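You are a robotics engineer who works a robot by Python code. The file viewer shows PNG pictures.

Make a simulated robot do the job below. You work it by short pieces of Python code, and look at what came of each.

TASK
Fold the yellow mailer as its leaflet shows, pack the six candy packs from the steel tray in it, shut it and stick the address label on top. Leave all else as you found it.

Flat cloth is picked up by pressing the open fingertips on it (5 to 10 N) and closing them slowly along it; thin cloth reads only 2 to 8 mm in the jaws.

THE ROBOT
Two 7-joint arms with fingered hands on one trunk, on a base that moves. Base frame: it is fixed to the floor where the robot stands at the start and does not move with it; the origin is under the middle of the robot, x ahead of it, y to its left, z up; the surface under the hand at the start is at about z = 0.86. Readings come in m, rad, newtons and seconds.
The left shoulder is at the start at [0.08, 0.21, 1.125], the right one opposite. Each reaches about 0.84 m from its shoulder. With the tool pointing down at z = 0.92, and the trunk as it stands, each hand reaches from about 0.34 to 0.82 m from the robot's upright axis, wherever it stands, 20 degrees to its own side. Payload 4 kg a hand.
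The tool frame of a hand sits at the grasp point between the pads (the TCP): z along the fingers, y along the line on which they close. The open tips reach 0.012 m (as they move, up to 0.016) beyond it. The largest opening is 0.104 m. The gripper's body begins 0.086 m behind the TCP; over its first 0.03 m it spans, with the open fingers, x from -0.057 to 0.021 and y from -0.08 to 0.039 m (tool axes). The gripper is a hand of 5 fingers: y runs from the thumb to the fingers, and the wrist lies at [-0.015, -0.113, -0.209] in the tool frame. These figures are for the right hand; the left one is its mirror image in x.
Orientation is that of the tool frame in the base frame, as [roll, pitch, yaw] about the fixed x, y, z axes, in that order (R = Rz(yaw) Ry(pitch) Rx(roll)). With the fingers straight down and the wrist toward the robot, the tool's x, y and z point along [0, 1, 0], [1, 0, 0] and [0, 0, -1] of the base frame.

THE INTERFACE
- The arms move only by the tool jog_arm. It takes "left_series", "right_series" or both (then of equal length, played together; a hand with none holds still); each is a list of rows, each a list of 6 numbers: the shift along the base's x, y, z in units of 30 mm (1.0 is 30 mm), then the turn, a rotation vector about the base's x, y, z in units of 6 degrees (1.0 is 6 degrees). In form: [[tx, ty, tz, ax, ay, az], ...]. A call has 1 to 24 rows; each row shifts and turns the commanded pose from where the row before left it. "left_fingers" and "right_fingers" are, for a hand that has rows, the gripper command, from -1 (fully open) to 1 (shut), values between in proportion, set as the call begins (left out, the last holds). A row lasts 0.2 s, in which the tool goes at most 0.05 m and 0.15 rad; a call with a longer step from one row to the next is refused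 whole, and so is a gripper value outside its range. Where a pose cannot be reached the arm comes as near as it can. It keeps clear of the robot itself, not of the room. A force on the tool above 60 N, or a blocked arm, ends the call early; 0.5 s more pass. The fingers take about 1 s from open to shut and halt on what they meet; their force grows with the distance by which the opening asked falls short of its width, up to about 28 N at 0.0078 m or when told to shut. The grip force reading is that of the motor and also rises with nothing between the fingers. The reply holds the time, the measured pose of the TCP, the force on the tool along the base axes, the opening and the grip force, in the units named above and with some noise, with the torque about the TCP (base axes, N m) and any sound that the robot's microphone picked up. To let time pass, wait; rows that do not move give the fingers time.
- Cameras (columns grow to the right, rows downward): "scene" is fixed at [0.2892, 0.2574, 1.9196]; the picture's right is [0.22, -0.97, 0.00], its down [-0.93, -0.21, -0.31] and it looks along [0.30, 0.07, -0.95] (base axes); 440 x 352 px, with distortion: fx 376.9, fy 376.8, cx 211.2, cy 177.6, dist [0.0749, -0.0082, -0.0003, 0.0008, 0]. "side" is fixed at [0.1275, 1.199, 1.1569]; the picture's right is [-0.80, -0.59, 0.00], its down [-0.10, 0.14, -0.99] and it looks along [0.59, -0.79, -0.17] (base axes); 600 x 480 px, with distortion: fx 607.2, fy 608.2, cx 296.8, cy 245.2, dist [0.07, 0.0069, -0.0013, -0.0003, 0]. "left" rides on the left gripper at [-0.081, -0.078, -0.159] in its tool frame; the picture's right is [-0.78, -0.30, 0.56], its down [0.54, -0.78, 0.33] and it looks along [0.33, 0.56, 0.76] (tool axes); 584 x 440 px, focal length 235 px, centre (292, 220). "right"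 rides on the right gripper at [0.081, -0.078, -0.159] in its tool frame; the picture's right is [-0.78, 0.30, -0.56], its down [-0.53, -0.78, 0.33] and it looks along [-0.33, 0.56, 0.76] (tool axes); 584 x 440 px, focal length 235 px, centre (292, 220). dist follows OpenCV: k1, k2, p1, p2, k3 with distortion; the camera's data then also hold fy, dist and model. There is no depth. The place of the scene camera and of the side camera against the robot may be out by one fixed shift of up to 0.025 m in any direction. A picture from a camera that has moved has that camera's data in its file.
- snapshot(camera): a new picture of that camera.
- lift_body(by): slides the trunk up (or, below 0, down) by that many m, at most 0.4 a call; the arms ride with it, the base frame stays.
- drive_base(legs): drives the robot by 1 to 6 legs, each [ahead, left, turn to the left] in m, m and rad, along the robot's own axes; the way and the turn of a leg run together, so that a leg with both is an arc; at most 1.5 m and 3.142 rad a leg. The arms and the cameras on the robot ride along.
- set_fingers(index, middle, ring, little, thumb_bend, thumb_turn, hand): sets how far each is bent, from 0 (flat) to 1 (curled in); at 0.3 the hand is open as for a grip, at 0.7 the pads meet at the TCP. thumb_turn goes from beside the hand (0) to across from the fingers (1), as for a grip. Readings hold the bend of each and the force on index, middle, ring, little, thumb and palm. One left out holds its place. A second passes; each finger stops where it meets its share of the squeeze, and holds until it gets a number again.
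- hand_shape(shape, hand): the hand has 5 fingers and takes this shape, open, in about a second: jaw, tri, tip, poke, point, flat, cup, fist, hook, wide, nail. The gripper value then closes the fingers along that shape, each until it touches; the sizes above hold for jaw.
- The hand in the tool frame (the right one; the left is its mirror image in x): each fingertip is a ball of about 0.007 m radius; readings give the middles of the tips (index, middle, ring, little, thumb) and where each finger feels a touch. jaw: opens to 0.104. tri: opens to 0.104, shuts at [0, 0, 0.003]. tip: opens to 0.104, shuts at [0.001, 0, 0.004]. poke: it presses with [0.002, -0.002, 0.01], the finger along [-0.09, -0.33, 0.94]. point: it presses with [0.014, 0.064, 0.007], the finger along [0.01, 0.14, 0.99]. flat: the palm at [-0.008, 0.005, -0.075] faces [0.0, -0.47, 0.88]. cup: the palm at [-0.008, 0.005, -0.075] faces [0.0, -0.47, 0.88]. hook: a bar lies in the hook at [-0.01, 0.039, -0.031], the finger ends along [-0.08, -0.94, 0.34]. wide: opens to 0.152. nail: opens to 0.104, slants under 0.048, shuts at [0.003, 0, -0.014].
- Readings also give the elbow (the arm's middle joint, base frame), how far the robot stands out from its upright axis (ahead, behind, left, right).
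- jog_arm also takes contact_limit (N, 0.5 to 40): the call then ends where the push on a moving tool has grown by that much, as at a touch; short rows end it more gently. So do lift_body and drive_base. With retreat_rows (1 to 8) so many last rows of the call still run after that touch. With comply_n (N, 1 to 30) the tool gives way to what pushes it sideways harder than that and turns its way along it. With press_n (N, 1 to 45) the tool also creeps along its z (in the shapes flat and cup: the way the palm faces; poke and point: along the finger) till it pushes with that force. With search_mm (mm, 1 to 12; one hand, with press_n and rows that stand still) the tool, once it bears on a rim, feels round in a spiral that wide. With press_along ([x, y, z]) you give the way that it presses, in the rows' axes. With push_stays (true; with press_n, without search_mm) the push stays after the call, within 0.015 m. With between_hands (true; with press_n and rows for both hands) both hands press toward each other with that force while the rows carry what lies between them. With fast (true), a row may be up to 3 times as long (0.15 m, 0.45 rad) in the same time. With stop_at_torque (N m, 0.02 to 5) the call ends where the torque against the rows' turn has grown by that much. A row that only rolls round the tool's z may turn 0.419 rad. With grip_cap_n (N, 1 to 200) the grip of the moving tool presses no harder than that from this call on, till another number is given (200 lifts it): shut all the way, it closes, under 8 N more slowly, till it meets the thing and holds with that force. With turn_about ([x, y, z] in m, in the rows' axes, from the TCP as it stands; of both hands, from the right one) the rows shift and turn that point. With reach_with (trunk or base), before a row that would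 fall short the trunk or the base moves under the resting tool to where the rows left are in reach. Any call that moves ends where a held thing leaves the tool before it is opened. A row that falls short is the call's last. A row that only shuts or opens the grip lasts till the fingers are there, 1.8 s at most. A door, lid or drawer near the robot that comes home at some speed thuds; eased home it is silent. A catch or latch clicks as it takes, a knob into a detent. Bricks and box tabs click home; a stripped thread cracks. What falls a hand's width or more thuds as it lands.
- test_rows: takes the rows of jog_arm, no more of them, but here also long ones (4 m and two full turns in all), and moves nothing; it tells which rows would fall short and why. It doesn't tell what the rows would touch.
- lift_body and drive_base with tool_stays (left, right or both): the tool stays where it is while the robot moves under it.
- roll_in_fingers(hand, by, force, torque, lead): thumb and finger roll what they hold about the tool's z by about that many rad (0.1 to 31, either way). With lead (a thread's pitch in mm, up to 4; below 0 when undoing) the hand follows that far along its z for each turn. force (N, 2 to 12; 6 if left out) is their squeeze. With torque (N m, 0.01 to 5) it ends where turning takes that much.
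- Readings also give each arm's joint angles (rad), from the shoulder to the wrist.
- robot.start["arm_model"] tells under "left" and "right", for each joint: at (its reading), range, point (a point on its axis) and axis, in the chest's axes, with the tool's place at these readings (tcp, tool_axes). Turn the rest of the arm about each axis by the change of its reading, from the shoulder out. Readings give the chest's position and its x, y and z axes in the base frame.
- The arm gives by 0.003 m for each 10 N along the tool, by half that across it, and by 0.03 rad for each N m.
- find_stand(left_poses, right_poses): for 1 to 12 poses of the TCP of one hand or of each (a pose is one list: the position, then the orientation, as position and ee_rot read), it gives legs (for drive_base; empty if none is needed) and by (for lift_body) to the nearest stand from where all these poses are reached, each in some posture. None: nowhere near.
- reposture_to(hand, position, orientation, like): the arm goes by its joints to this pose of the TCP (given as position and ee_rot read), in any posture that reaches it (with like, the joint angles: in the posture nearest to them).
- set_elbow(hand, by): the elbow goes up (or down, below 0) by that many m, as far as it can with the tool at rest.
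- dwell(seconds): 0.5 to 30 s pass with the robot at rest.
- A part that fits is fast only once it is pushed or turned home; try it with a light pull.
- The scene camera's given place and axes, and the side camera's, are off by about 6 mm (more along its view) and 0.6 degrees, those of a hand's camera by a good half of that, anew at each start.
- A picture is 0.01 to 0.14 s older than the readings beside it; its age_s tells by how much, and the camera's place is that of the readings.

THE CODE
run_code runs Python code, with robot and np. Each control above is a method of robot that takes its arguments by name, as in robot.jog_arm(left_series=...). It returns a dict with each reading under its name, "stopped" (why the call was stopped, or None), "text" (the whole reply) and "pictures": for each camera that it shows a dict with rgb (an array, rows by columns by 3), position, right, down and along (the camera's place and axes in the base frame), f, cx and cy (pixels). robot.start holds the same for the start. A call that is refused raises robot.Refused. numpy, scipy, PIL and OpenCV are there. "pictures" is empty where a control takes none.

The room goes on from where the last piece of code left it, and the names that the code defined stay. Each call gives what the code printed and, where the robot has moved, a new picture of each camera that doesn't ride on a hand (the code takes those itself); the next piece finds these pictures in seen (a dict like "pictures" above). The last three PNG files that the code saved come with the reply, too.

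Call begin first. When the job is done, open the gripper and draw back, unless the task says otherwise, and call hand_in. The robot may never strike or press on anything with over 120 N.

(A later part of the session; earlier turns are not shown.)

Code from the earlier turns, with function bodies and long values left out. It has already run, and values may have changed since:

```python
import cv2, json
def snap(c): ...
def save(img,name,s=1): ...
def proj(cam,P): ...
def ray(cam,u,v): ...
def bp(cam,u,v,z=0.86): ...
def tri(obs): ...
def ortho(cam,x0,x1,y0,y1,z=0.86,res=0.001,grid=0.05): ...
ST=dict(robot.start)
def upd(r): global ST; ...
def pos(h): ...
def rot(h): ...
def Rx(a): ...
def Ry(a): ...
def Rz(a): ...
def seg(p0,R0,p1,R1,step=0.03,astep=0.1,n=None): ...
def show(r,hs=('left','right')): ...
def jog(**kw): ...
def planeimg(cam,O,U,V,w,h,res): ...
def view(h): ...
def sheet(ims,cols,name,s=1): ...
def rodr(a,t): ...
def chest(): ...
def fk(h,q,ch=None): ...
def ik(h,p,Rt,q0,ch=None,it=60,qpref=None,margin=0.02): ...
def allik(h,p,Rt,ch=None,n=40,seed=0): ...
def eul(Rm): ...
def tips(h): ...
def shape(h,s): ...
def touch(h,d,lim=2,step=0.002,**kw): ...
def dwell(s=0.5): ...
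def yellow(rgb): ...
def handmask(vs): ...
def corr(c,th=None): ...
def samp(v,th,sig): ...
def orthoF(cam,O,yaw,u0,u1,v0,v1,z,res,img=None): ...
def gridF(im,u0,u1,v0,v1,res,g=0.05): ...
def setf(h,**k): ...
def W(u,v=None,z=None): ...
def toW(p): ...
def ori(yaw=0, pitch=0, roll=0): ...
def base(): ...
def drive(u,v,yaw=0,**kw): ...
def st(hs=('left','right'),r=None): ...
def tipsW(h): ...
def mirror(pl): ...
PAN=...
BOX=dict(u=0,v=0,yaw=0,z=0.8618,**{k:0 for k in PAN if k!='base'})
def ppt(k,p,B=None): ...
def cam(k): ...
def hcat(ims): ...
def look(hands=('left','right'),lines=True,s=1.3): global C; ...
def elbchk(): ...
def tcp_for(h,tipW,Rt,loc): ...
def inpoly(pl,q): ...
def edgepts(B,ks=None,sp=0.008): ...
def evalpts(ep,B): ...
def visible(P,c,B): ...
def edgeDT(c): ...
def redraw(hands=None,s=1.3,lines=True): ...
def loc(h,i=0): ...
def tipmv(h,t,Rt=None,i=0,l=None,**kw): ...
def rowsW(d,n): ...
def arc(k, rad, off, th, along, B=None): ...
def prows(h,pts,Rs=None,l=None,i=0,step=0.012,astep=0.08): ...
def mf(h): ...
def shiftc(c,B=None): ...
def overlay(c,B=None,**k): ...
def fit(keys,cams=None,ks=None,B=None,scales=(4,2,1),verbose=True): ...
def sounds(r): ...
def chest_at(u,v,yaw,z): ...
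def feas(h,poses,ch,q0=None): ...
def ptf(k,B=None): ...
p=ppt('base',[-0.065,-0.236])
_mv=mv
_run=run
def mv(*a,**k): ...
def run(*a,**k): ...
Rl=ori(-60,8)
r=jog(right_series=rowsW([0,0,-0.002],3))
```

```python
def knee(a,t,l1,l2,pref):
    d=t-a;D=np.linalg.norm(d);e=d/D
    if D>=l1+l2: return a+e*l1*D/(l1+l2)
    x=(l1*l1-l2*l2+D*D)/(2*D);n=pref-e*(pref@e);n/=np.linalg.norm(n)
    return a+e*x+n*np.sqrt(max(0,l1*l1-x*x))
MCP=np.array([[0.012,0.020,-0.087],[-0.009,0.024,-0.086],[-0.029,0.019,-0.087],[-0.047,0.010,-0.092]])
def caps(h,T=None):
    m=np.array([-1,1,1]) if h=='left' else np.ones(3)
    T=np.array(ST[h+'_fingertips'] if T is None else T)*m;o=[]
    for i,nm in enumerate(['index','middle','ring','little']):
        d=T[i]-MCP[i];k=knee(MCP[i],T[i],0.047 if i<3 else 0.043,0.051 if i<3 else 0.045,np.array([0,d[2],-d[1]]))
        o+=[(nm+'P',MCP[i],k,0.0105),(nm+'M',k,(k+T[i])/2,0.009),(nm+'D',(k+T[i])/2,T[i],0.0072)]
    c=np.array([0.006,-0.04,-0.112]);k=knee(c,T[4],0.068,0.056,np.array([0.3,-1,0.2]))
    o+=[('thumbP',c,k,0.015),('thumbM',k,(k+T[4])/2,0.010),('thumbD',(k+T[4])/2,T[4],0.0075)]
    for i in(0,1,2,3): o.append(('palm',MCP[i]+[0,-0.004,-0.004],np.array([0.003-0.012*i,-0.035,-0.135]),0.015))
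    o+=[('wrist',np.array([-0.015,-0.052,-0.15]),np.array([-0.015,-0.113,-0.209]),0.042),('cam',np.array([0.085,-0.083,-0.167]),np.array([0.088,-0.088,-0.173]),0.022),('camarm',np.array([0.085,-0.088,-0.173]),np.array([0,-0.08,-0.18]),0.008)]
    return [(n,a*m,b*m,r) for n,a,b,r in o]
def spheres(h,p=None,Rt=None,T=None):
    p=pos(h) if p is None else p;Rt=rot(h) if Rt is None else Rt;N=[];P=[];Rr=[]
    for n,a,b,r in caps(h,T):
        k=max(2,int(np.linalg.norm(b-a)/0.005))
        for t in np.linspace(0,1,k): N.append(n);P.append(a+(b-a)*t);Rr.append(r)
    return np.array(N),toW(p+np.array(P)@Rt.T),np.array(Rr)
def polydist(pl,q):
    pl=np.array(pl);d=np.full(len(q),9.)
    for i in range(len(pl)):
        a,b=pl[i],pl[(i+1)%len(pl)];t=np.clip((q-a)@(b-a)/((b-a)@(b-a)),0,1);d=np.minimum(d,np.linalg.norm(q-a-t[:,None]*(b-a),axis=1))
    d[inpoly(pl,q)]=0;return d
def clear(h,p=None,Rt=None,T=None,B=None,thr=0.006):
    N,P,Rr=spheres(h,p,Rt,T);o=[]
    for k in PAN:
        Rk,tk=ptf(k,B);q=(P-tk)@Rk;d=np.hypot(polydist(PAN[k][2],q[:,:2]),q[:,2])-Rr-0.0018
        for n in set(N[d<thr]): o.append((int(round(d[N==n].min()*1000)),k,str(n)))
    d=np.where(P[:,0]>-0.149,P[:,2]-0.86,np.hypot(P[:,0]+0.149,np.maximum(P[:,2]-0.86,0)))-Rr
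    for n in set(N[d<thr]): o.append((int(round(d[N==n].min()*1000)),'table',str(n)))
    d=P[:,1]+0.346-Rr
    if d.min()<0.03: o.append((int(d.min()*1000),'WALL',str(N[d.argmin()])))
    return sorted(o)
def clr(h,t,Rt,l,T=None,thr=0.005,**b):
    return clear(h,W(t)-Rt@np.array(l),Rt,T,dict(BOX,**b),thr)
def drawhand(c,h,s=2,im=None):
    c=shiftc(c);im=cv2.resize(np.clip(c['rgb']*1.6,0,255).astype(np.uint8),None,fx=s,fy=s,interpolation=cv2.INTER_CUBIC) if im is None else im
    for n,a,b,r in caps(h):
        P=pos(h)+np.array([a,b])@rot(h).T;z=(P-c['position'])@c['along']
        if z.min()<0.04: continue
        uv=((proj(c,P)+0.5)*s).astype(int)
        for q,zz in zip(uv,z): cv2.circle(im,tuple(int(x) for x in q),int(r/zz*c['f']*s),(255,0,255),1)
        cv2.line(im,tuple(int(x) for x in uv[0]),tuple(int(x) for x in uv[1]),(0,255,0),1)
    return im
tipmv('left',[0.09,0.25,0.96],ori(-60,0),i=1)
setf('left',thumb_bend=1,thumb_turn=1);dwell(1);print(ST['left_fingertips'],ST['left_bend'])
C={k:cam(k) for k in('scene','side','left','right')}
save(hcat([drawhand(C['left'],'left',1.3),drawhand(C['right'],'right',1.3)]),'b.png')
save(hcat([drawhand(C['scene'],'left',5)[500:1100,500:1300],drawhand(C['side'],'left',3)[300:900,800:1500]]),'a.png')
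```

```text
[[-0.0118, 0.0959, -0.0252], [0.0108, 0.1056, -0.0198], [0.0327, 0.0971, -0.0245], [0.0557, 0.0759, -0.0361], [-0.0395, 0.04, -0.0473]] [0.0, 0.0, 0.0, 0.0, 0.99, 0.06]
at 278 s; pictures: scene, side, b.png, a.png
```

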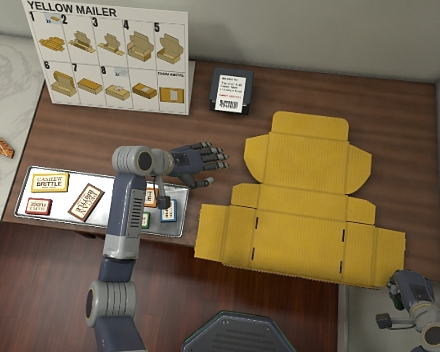

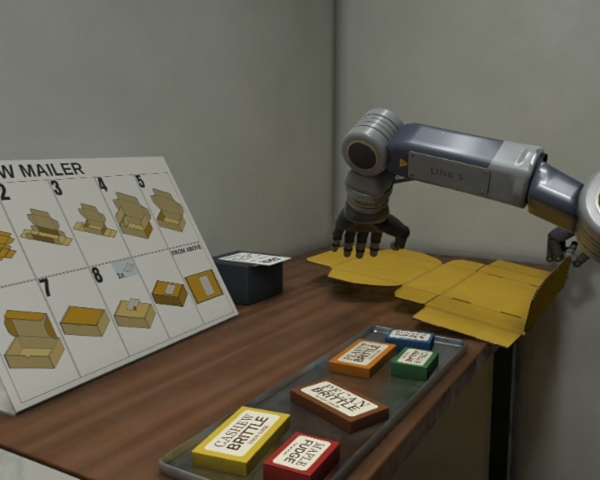

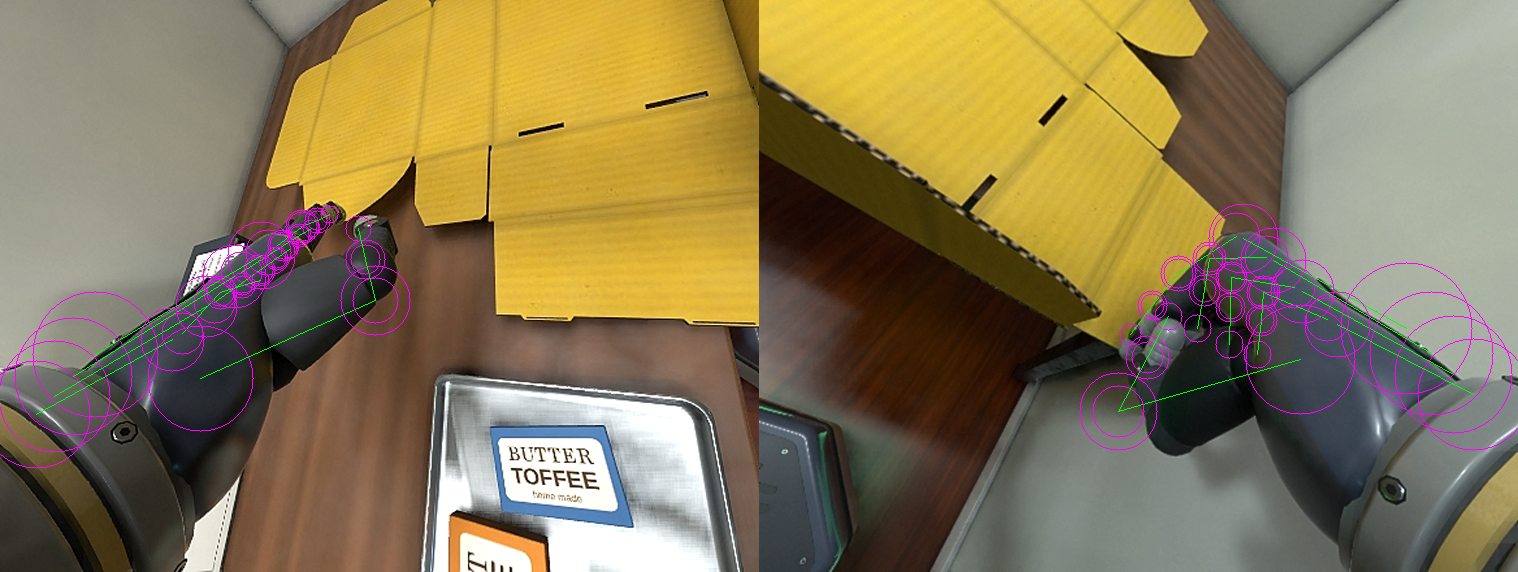

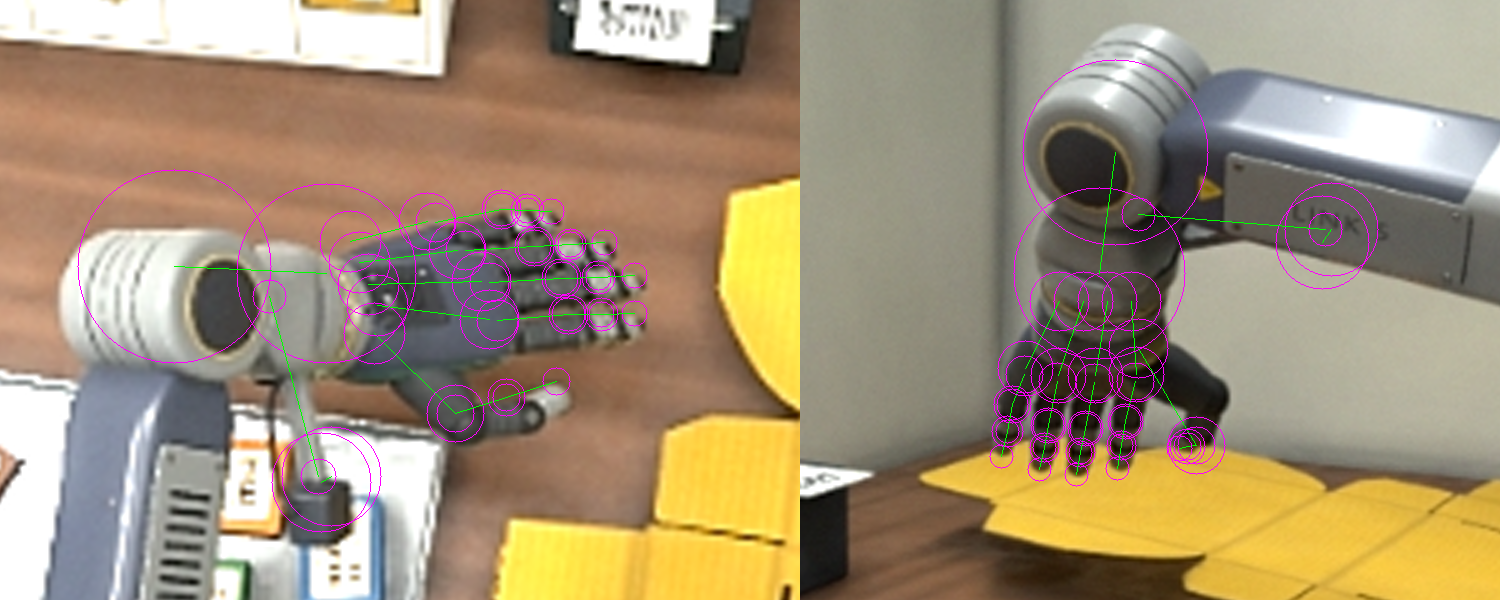

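```python
_src=None
def caps(h,T=None):
    m=np.array([-1,1,1]) if h=='left' else np.ones(3)
    T=np.array(ST[h+'_fingertips'] if T is None else T)*m;o=[]
    for i,nm in enumerate(['index','middle','ring','little']):
        d=T[i]-MCP[i];k=knee(MCP[i],T[i],0.047 if i<3 else 0.043,0.051 if i<3 else 0.045,np.array([0,d[2],-d[1]]))
        o+=[(nm+'P',MCP[i],k,0.0105),(nm+'M',k,(k+T[i])/2,0.009),(nm+'D',(k+T[i])/2,T[i],0.0072)]
    c=np.array([0.004,-0.033,-0.102]);k=knee(c,T[4],0.056,0.046,np.array([0.5,-1,0.2]))
    o+=[('thumbP',c,k,0.014),('thumbM',k,(k+T[4])/2,0.010),('thumbD',(k+T[4])/2,T[4],0.0075)]
    for i in(0,1,2,3): o.append(('palm',MCP[i]+[0,-0.004,-0.004],np.array([0.003-0.012*i,-0.035,-0.13]),0.014))
    o+=[('wrist',np.array([-0.015,-0.052,-0.15]),np.array([-0.015,-0.113,-0.209]),0.037),('cam',np.array([0.085,-0.083,-0.167]),np.array([0.088,-0.088,-0.173]),0.02),('camarm',np.array([0.085,-0.088,-0.173]),np.array([0,-0.08,-0.18]),0.008)]
    return [(n,a*m,b*m,r) for n,a,b,r in o]
shape('left','point');dwell(1.5);print(ST['left_fingertips'],ST['left_bend']);TPOINT=np.array(ST['left_fingertips'])
setf('left',index=0);dwell(1.0);print(ST['left_fingertips'],ST['left_bend'])
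C={k:cam(k) for k in('scene','side','left','right')}
save(hcat([drawhand(C['left'],'left',1.3),drawhand(C['right'],'right',1.3)]),'b.png')
save(hcat([drawhand(C['scene'],'left',5)[500:1100,500:1300],drawhand(C['side'],'left',3)[300:900,800:1500]]),'a.png')
```

```text
[[-0.0142, 0.0636, -0.0004], [0.0097, -0.0069, -0.0575], [0.0246, -0.0088, -0.0637], [0.0364, -0.01, -0.068], [-0.0185, 0.0312, -0.0267]] [0.28, 1.0, 1.0, 1.0, 0.99, 0.87]
[[-0.0122, 0.0956, -0.0248], [0.0097, -0.0069, -0.0575], [0.0246, -0.0088, -0.0637], [0.0364, -0.01, -0.068], [-0.0185, 0.0312, -0.0267]] [0.0, 1.0, 1.0, 1.0, 0.99, 0.87]
at 283 s; pictures: scene, side, b.png, a.png
```

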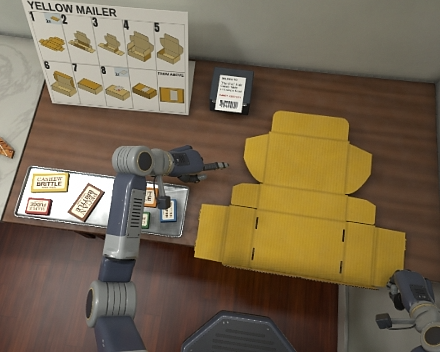

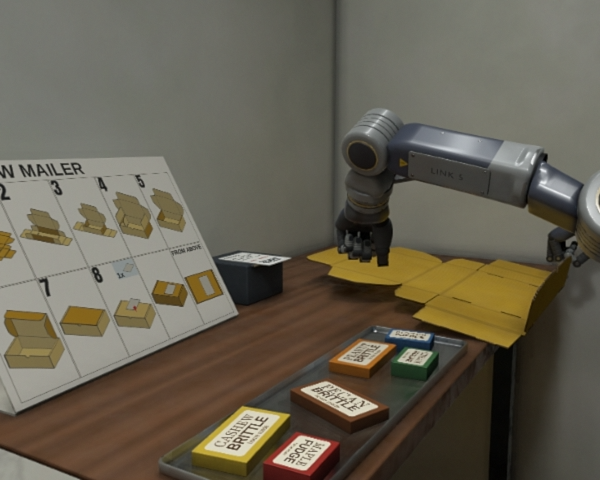

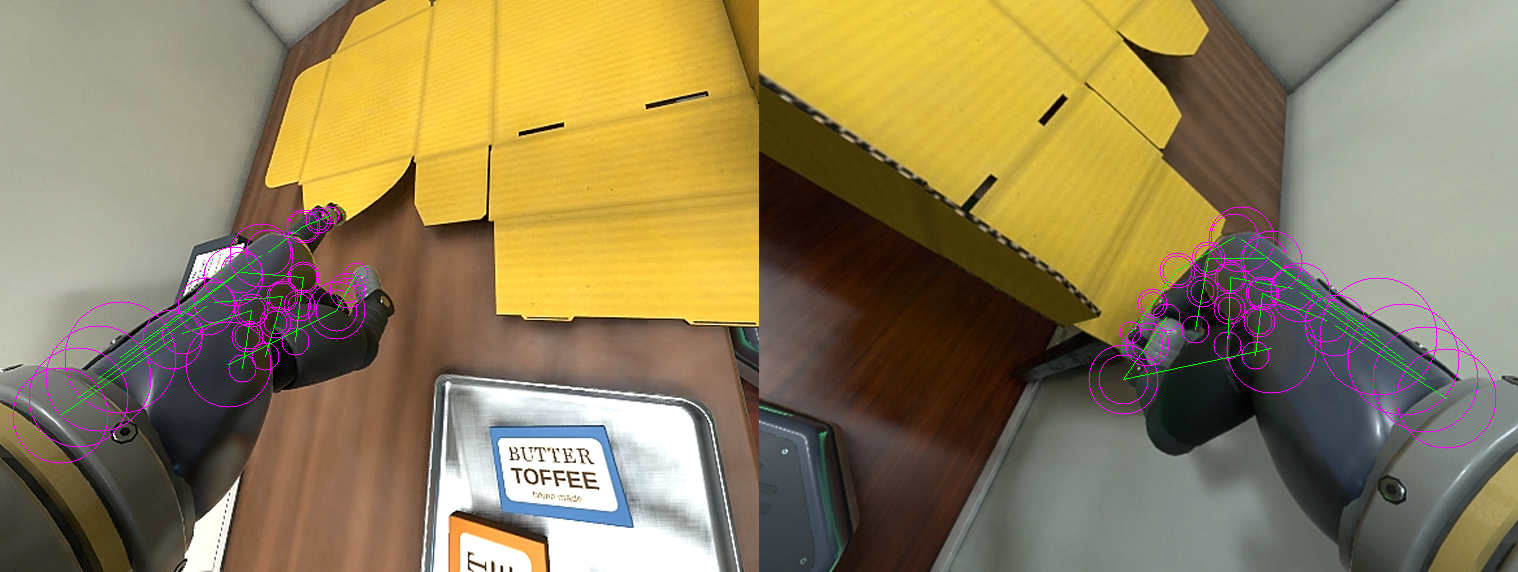

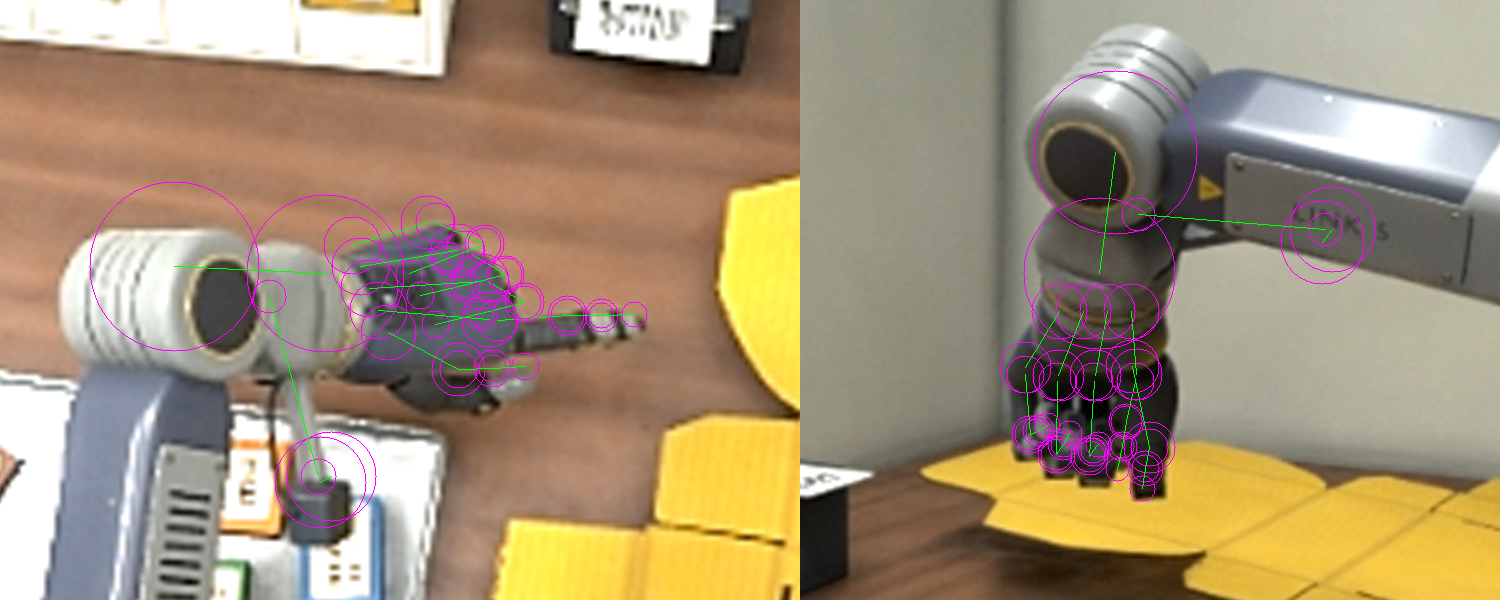

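```python
lI=loc('left',0);TSTR=np.array(ST['left_fingertips'])
Rl=ori(-62,-5)
print(clr('left',[0.122,0.186,0.877],Rl,lI))
tipmv('left',[0.115,0.228,0.90],Rl);tipmv('left',[0.115,0.228,0.877],Rl,step=0.008)
tipmv('left',[0.122,0.186,0.877],Rl,step=0.008);print(mf('left'),ST['left_finger forces'],tipsW('left')[0])
r=jog(right_series=rowsW([0,0,0.012],8)+rowsW([0,0,0.11],6));print(mf('left'),ST['left_finger forces'])
look(('left',));fit(['tilt','B','lid','u','v','yaw'],scales=(6,3,1));redraw()
for th,rr,yw,pt,rl in[(20,0.2,-62,0,0),(35,0.17,-70,5,0),(50,0.15,-78,5,0),(65,0.13,-85,5,0),(80,0.11,-95,5,0),(95,0.07,-105,0,0),(110,0.06,-105,0,0),(124,0.06,-100,0,0)]:
    b=dict(BOX,tilt=0,B=th,lid=0);t=arc('B',rr,0.0105,th,0.10 if th>30 else 0.14,b);Rt=ori(yw,pt,rl)
    print(th,np.round(t,3),clear('left',W(t)-Rt@lI,Rt,None,b),feas('left',[(t,Rt,lI)],chest())[0][:2])
```

```text
[(-3, 'dL', 'indexM'), (4, 'dL', 'indexP'), (5, 'dL', 'indexD')]
[-0.11  0.1  -0.19] [0.3, 0.0, 0.0, 0.0, 0.1, 0.1] [0.12389011 0.18458841 0.87534177]
[-0.09 -0.09 -0.17] [0.0, 0.1, 0.0, 0.0, 0.1, 0.0]
{'tilt': 2.8, 'B': -4.9, 'lid': 13.5, 'u': -0.0935, 'v': 0.0295, 'yaw': -4.3} med px 0.72
20 [0.187 0.149 0.92 ] [(-7, 'dL', 'indexD'), (-3, 'dL', 'indexM')] (np.float64(12.7), [0.1, 1.3, -0.5, 0.1, 1.2, -1.1, -1.4])
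35 [0.138 0.113 0.951] [(-11, 'dL', 'ringP'), (-10, 'dL', 'middleP'), (-9, 'dL', 'middleM'), (-8, 'dL', 'indexD'), (-8, 'dL', 'ringM'), (-6, 'lid', 'indexD'), (-5, 'dL', 'indexM'), (-5, 'dL', 'littleP'), (-4, 'dL', 'littleM'), (-4, 'dL', 'thumbD'), (-2, 'lid', 'indexM'), (4, 'dL', 'middleD')] (np.float64(0.1), [0.1, 1.2, -0.6, 0.3, 1.2, -1.2, -1.4])
50 [0.097 0.116 0.97 ] [(-10, 'dL', 'middleM'), (-10, 'dL', 'middleP'), (-8, 'dL', 'indexD'), (-8, 'dL', 'indexM'), (-8, 'dL', 'ringP'), (-6, 'lid', 'indexD'), (-4, 'dL', 'thumbD'), (-2, 'dL', 'middleD'), (-2, 'lid', 'indexM'), (2, 'dL', 'ringM'), (4, 'dL', 'indexP'), (4, 'dL', 'littleP')] (np.float64(0.0), [0.2, 1.1, -0.6, 0.5, 1.2, -1.4, -1.4])
65 [0.057 0.119 0.975] [(-12, 'dL', 'middleP'), (-11, 'dL', 'indexM'), (-7, 'dL', 'indexD'), (-6, 'dL', 'palm'), (-6, 'dL', 'thumbD'), (-5, 'dL', 'indexP'), (-3, 'lid', 'indexD'), (-2, 'lid', 'indexM'), (1, 'dL', 'middleM'), (3, 'dL', 'middleD'), (3, 'dL', 'thumbM'), (4, 'dL', 'ringP')] (np.float64(0.0), [0.2, 1.1, -0.6, 0.6, 1.2, -1.5, -1.4])
80 [0.022 0.121 0.968] [(-10, 'dL', 'indexP'), (-7, 'dL', 'palm'), (-4, 'dL', 'indexM'), (0, 'dL', 'indexD'), (0, 'dL', 'thumbD'), (1, 'lid', 'indexD'), (2, 'lid', 'indexM')] (np.float64(0.1), [0.2, 1.1, -0.6, 0.5, 1.3, -1.6, -1.6])
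95 [-0.003  0.123  0.932] [(2, 'B', 'indexD'), (3, 'lid', 'indexD'), (5, 'dL', 'indexD'), (5, 'dL', 'indexM')] (np.float64(0.0), [0.1, 1.1, -0.7, 0.4, 1.2, -1.6, -1.8])
110 [-0.018  0.124  0.922] [(2, 'B', 'indexD')] (np.float64(0.1), [0.2, 1.1, -0.7, 0.5, 1.2, -1.6, -1.7])
124 [-0.032  0.125  0.917] [(2, 'B', 'indexD'), (2, 'eBL', 'thumbD')] (np.float64(0.0), [0.3, 0.9, -0.7, 0.8, 1.2, -1.6, -1.6])
at 292 s; pictures: scene, side, a.png, b.png
```

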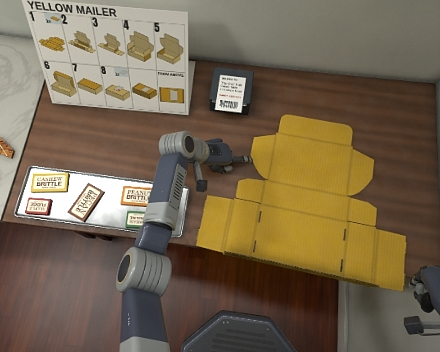

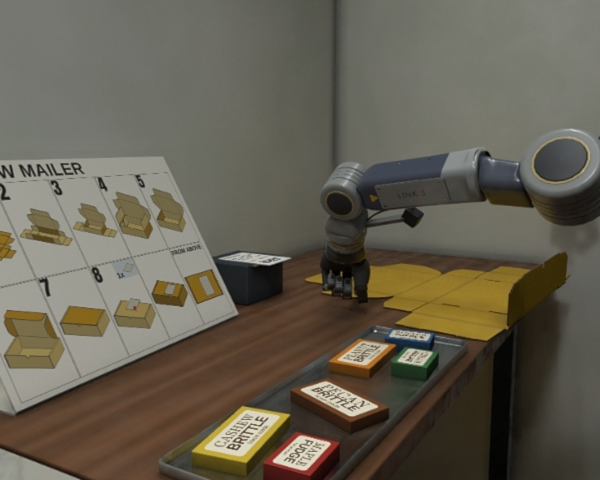

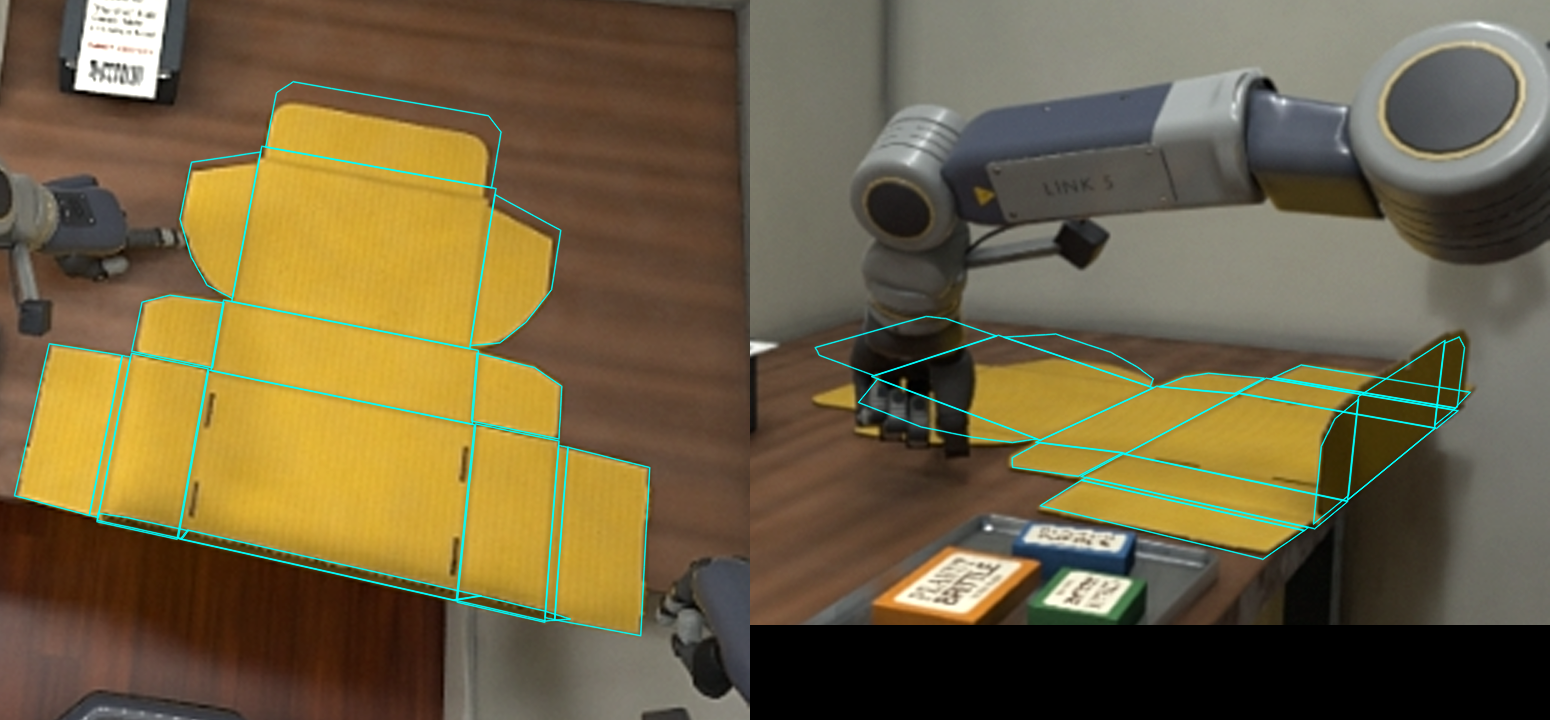

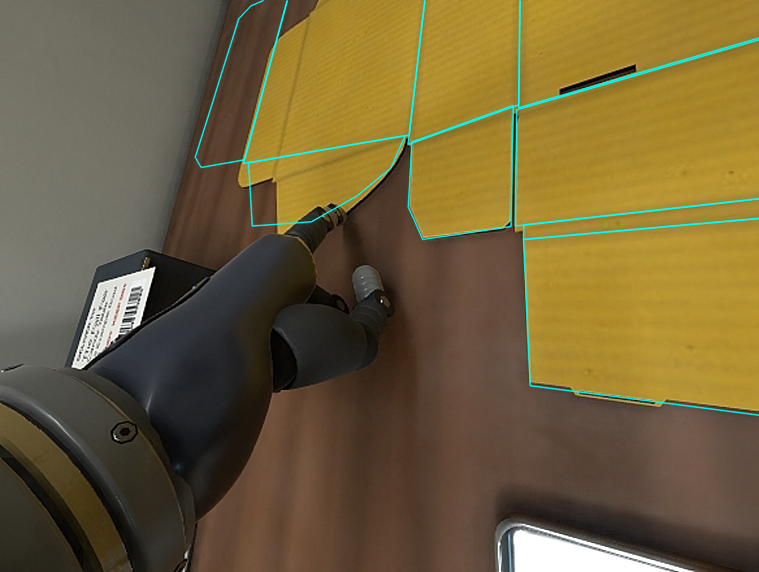

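```python
tipmv('left',[0.10,0.235,0.885],step=0.01);tipmv('left',[0.08,0.26,0.96],ori(-62,5))
shape('left','flat');dwell(1.5);print(ST['left_fingertips'])
drive(-0.525,0.10)
BOX.update(tilt=0,B=0,lid=0)
look();fit(['u','v','yaw','ou','ov'],scales=(6,3,1));redraw()
lM=loc('left',1);Rl=ori(-68,14)
t=ppt('dL',[0.235,0.135]);t[2]=0.872;print(t,feas('left',[(t,Rl,lM)],chest()))
print(clr('left',t,Rl,lM,tilt=16,B=-5))
```

```text
[[-0.0113, 0.0959, -0.0244], [0.0108, 0.106, -0.0186], [0.0332, 0.0969, -0.024], [0.0546, 0.0751, -0.0357], [-0.0396, 0.0567, -0.0468]]
base [-0.525  0.101  0.072] None
{'u': -0.0949, 'v': 0.0247, 'yaw': -4.5, 'ou': 0.0012, 'ov': 0.0045} med px 0.66
[0.15003352 0.14066246 0.872     ] [(np.float64(0.0), [0.3, 0.9, -0.5, 0.5, 1.4, -1.1, -1.6], [-0.24, 0.38, 1.07])]
[(5, 'table', 'middleD')]
at 298 s; pictures: scene, side, a.png, b.png
```

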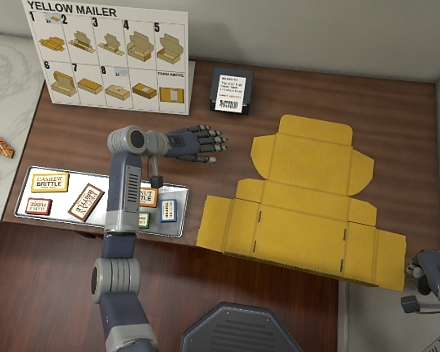

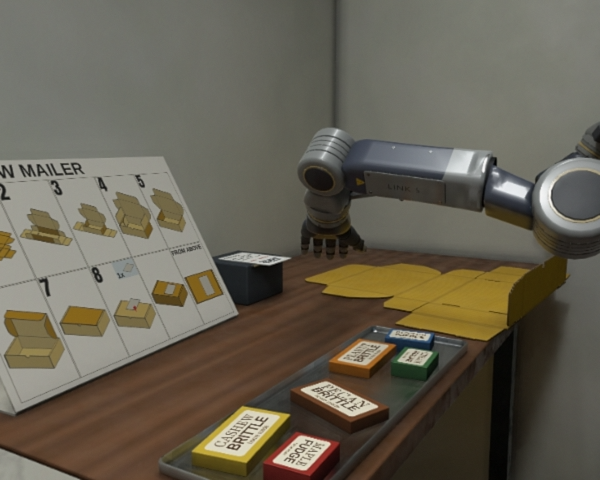

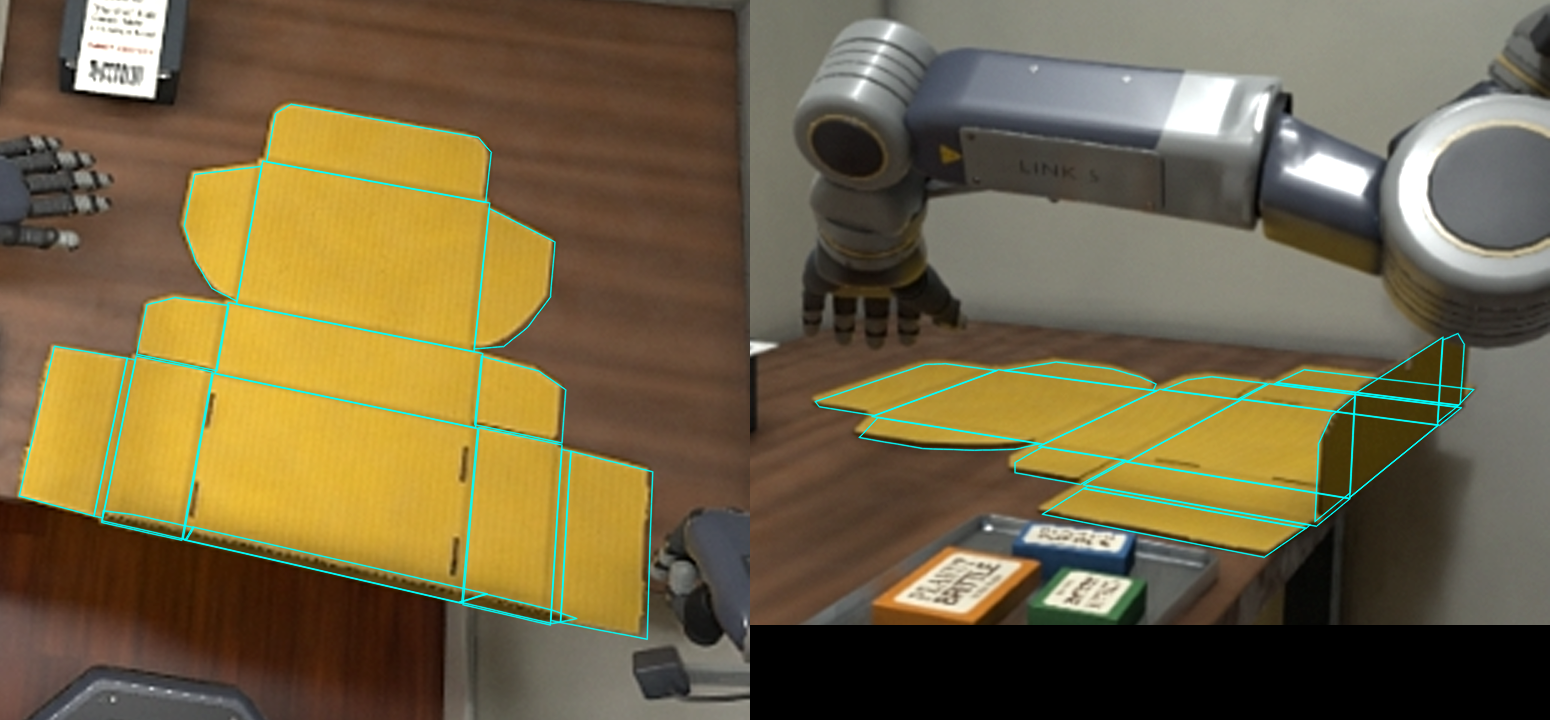

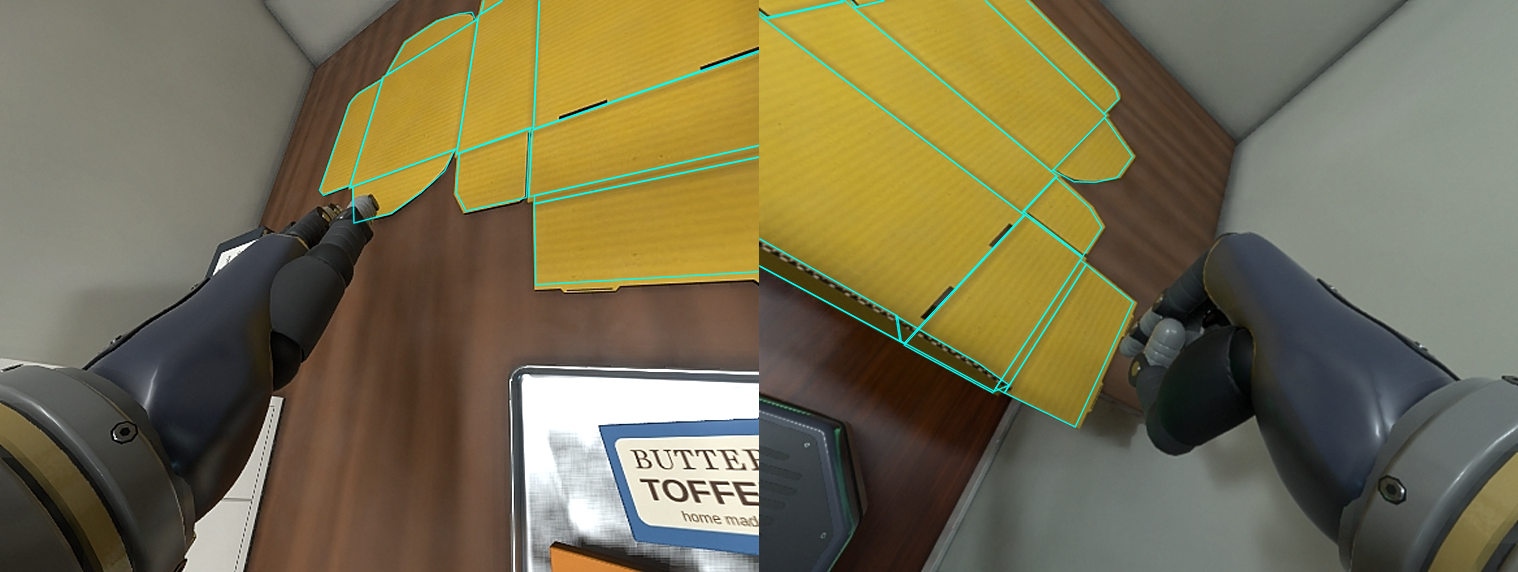

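```python
t0=ppt('dL',[0.235,0.205]);tipmv('left',[t0[0]-0.01,t0[1],0.90],Rl,i=1);tipmv('left',[t0[0]-0.01,t0[1],0.872],Rl,i=1,step=0.008);print(tipsW('left'),mf('left'))
p=ppt('base',[-0.065,-0.236]);print(p)
tipmv('right',[p[0],p[1],0.90],ori(0,0));tipmv('right',[p[0],p[1],0.878])
r=touch('right',[0,0,-0.012],lim=1.5,step=0.001);print(r['stopped'],tipsW('right')[0])
r=jog(right_series=rowsW([0,0,-0.009],9));print(mf('right'),tipsW('right')[0])
BOX.update(tilt=14,B=-4,lid=0);C={k:cam(k) for k in('scene','side','left','right')};fit(['tilt','B','lid','u','v','yaw'],scales=(6,3,1))
zz=ppt('dL',[0.222,0.176])[2];print(zz)
assert zz>0.905
tipmv('left',[t[0]-0.005,t[1],0.873],Rl,i=1,step=0.008);print(mf('left'),ST['left_finger forces'],clear('left'))
r=jog(right_series=rowsW([0,0,0.013],13)+rowsW([0,0,0.11],6));print(mf('left'),ST['left_finger forces'])
look(('left',));fit(['tilt','B','lid','u','v','yaw'],scales=(6,3,1));redraw()
```

```text
[[0.12109807 0.21228134 0.87456769]
 [0.14579365 0.21026387 0.87138679]
 [0.16268973 0.2281398  0.87433702]
 [0.17341877 0.25846746 0.88027088]
 [0.07845627 0.24184473 0.88669091]] [-0.01 -0.24 -0.06]
[-0.17834113 -0.20547492  0.8618    ]
stopped in row 12 (right hand): the force on the tool changed by as much as was asked; the commanded pose now lies on the row's line, as far along as the tool got [-0.17681952 -0.2074103   0.87119222]
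[-2.57  0.69  3.59] [-0.17861664 -0.20675768  0.86489171]
{'tilt': 12.9, 'B': -1.5, 'lid': -0.9, 'u': -0.0936, 'v': 0.0248, 'yaw': -4.4} med px 0.73
0.9213971140863456
[-0.52  0.05 -0.05] [0.1, 0.0, 0.0, 0.1, 0.1, 0.0] []
[ 0.15  0.29 -0.71] [0.0, 0.5, 0.0, 0.0, 0.0, 0.1]
{'tilt': 10.8, 'B': -3.1, 'lid': -0.4, 'u': -0.0934, 'v': 0.025, 'yaw': -4.8} med px 0.64
at 316 s; pictures: scene, side, a.png, b.png
```

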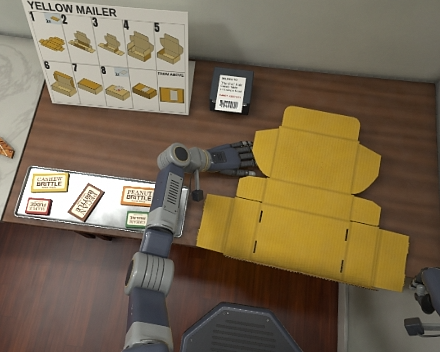

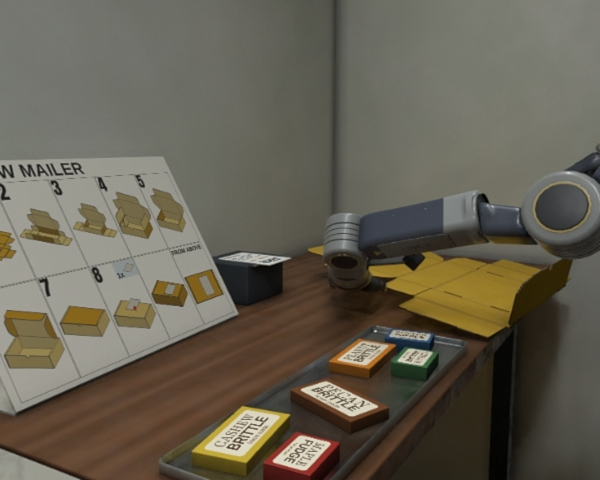

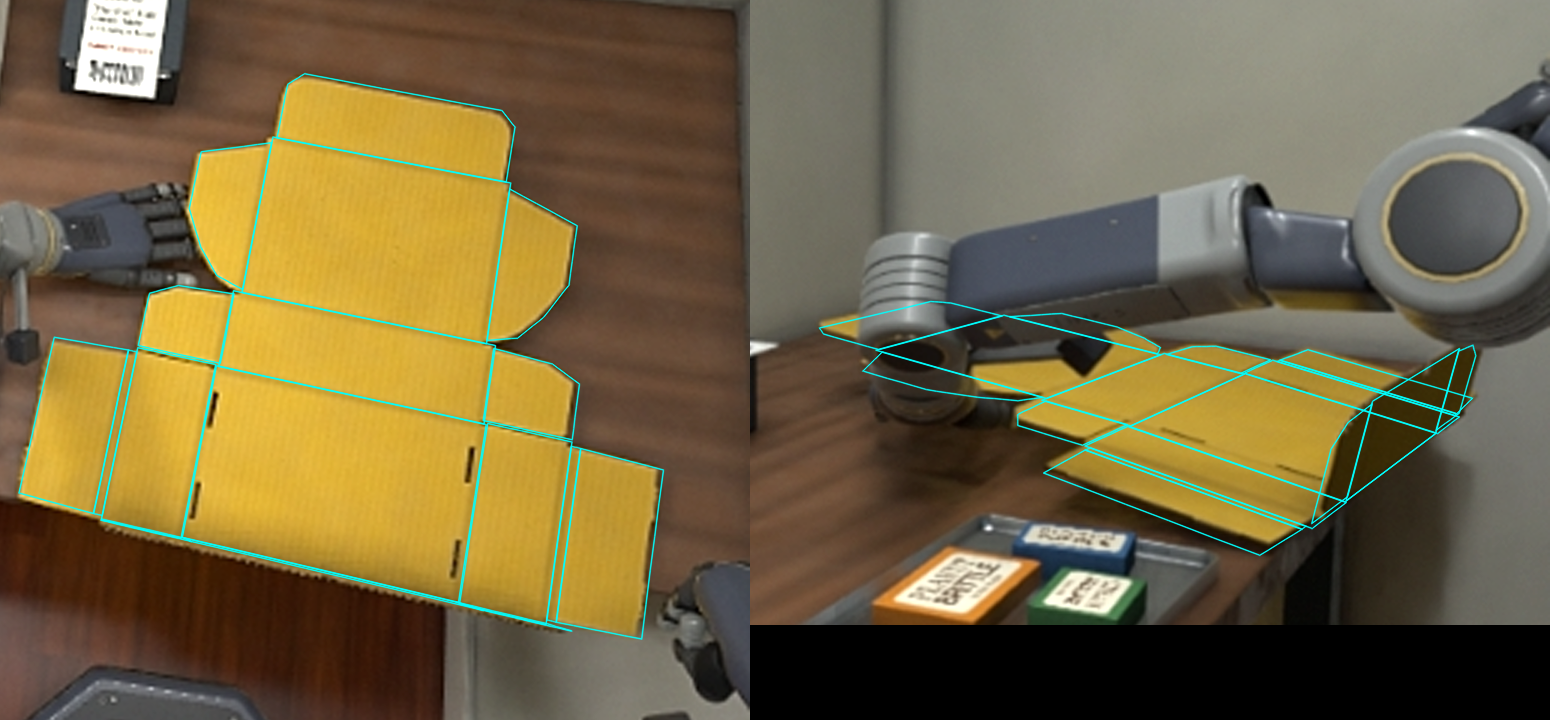

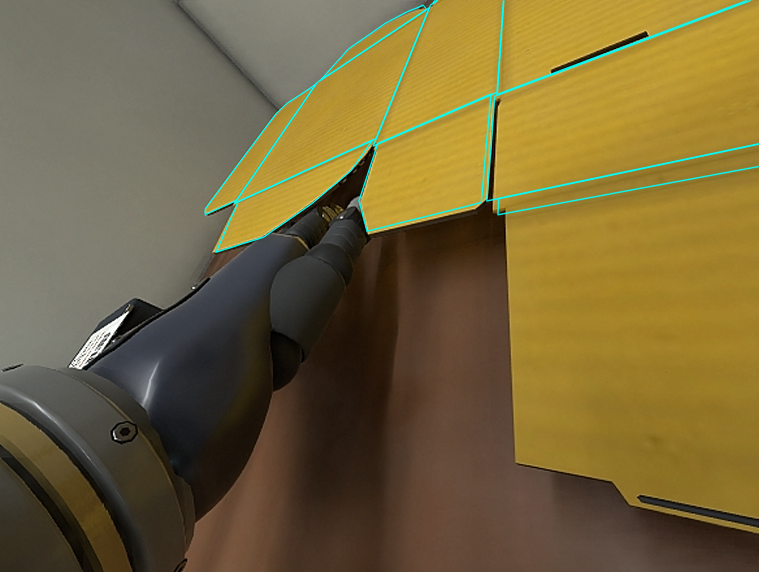

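```python
shape('right','flat');dwell(1.5);lR=loc('right',1);print(ST['right_fingertips'])
for yw,pt,uu in[(0,-18,0.005),(15,-15,0.005),(15,-10,0.005),(25,-12,0.005)]:
    b=dict(BOX,tilt=0,B=124,lid=0);t=ppt('base',[uu,0.02,0.0088],b);Rt=ori(yw,pt)
    print(yw,pt,clear('right',W(t)-Rt@lR,Rt,None,b,0.02),feas('right',[(t,Rt,lR)],chest()))
    print('   ',robot.test_rows(right_series=seg(pos('right'),rot('right'),W(t+[0,0,0.02])-Rt@lR,Rt,n=10))['text'].split('\n')[0])
```

```text
[[0.0106, 0.0932, -0.02], [-0.0106, 0.1056, -0.0194], [-0.0326, 0.097, -0.0237], [-0.055, 0.0752, -0.036], [0.0399, 0.0576, -0.0463]]
0 -18 [(0, 'base', 'middleD'), (3, 'F', 'thumbP'), (3, 'table', 'middleD'), (4, 'base', 'indexD'), (6, 'tuck', 'wrist'), (7, 'F', 'thumbM'), (7, 'base', 'ringD'), (8, 'table', 'indexD'), (10, 'table', 'ringD'), (16, 'lid', 'wrist'), (18, 'F', 'thumbD'), (20, 'F', 'indexP')] [(np.float64(0.0), [0.6, 0.1, -1.3, 2.0, -0.1, -1.7, 0.7], [-0.42, -0.15, 0.98])]
    every row is in reach
15 -15 [(-5, 'F', 'thumbP'), (-3, 'F', 'thumbM'), (0, 'base', 'middleD'), (3, 'table', 'middleD'), (4, 'base', 'indexD'), (6, 'base', 'ringD'), (7, 'F', 'thumbD'), (7, 'table', 'indexD'), (10, 'table', 'ringD'), (11, 'tuck', 'wrist'), (13, 'F', 'indexP'), (16, 'F', 'palm'), (18, 'lid', 'wrist')] [(np.float64(0.0), [0.7, -0.1, -1.1, 2.0, -0.2, -1.6, 0.1], [-0.5, -0.09, 0.98])]
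    every row is in reach
15 -10 [(-12, 'F', 'thumbP'), (-10, 'F', 'thumbM'), (0, 'base', 'middleD'), (3, 'F', 'thumbD'), (3, 'base', 'indexD'), (3, 'table', 'middleD'), (5, 'F', 'indexP'), (6, 'base', 'ringD'), (6, 'table', 'indexD'), (8, 'F', 'palm'), (9, 'table', 'ringD'), (12, 'F', 'middleP'), (15, 'F', 'ringP'), (19, 'F', 'littleP'), (19, 'base', 'middleM')] [(np.float64(0.0), [0.7, -0.4, -1.0, 2.1, -0.3, -1.4, -0.1], [-0.54, -0.05, 1.0])]
    every row is in reach
25 -12 [(-10, 'F', 'thumbP'), (-8, 'F', 'thumbM'), (0, 'base', 'middleD'), (2, 'F', 'thumbD'), (3, 'base', 'indexD'), (3, 'table', 'middleD'), (6, 'base', 'ringD'), (7, 'table', 'indexD'), (9, 'F', 'indexP'), (9, 'table', 'ringD'), (11, 'F', 'palm'), (14, 'tuck', 'wrist'), (19, 'F', 'middleP'), (19, 'base', 'middleM'), (19, 'lid', 'wrist')] [(np.float64(0.0), [0.7, -0.2, -0.9, 2.0, -0.1, -1.5, -0.3], [-0.52, -0.07, 0.99])]
    every row is in reach
at 319 s; pictures: scene, side
```

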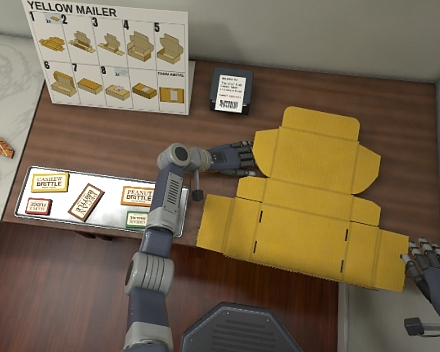

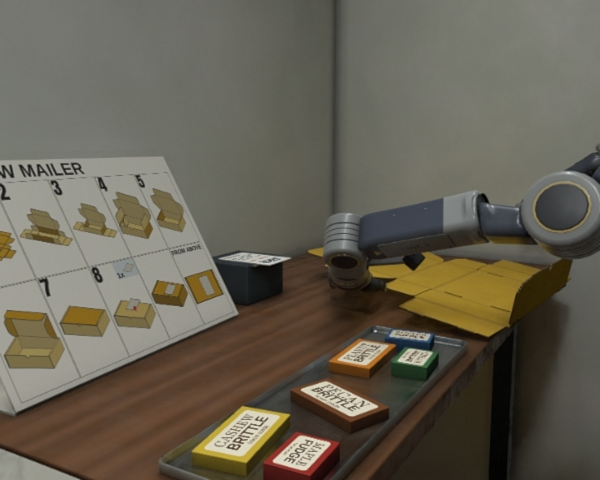

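```python
Rr=ori(-4,-17);b0=dict(BOX,tilt=0);t=ppt('base',[0.012,0.02,0.0088],b0)
tipmv('right',[-0.14,-0.18,1.03],i=1);tipmv('right',t+[0,0,0.13],Rr,i=1);tipmv('right',t+[0,0,0.025],Rr,i=1);st(('right',))
r=touch('right',[0,0,-0.032],lim=4);print(r['stopped'],tipsW('right')[1])
r=jog(right_series=[[0]*6]*7,press_n=12,press_along=[0,0,-1],push_stays=True);st();print(tipsW('right')[1],ST['right_bend'])
BOX.update(tilt=0,B=12,lid=2)
look();fit(['B','lid','u','v','yaw','dL'],scales=(6,3,1));redraw()
lI=loc('left',0)
for th,rr,al,yw,pt,rl in[(20,0.15,0.125,-70,18,0),(32,0.145,0.105,-75,25,0),(45,0.14,0.10,-82,28,0),(60,0.13,0.10,-90,25,0),(72,0.12,0.10,-95,20,0)]:
    b=dict(BOX,tilt=0,B=th,lid=0,dL=0);t=arc('B',rr,0.0105,th,al,b);Rt=ori(yw,pt,rl)
    print(th,np.round(t,3),clear('left',W(t)-Rt@lI,Rt,None,b,0.0),feas('left',[(t,Rt,lI)],chest())[0][:2])
```

```text
NOT MOVED: right hand would fall short: row 3 (row 3: the arm would meet the robot's body; short by 0.021 m and 0.0 rad; the last pose is in reach with the trunk moved by 0.05 m; with reach_with the robot looks for a place from which the rows are in reach)
Traceback (most recent call last):
  File "code35", line 3, in <module>
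    tipmv('right',[-0.14,-0.18,1.03],i=1);tipmv('right',t+[0,0,0.13],Rr,i=1);tipmv('right',t+[0,0,0.025],Rr,i=1);st(('right',))
    ~~~~~^^^^^^^^^^^^^^^^^^^^^^^^^^^^^^^^
  File "code21", line 6, in tipmv
    r=mv(h,W(t)-Rt@l,Rt,**kw)
  File "code28", line 5, in mv
    if r is None: raise RuntimeError('not moved')
                  ^^^^^^^^^^^^^^^^^^^^^^^^^^^^^^^
RuntimeError: not moved
at 319 s; pictures: scene, side
```

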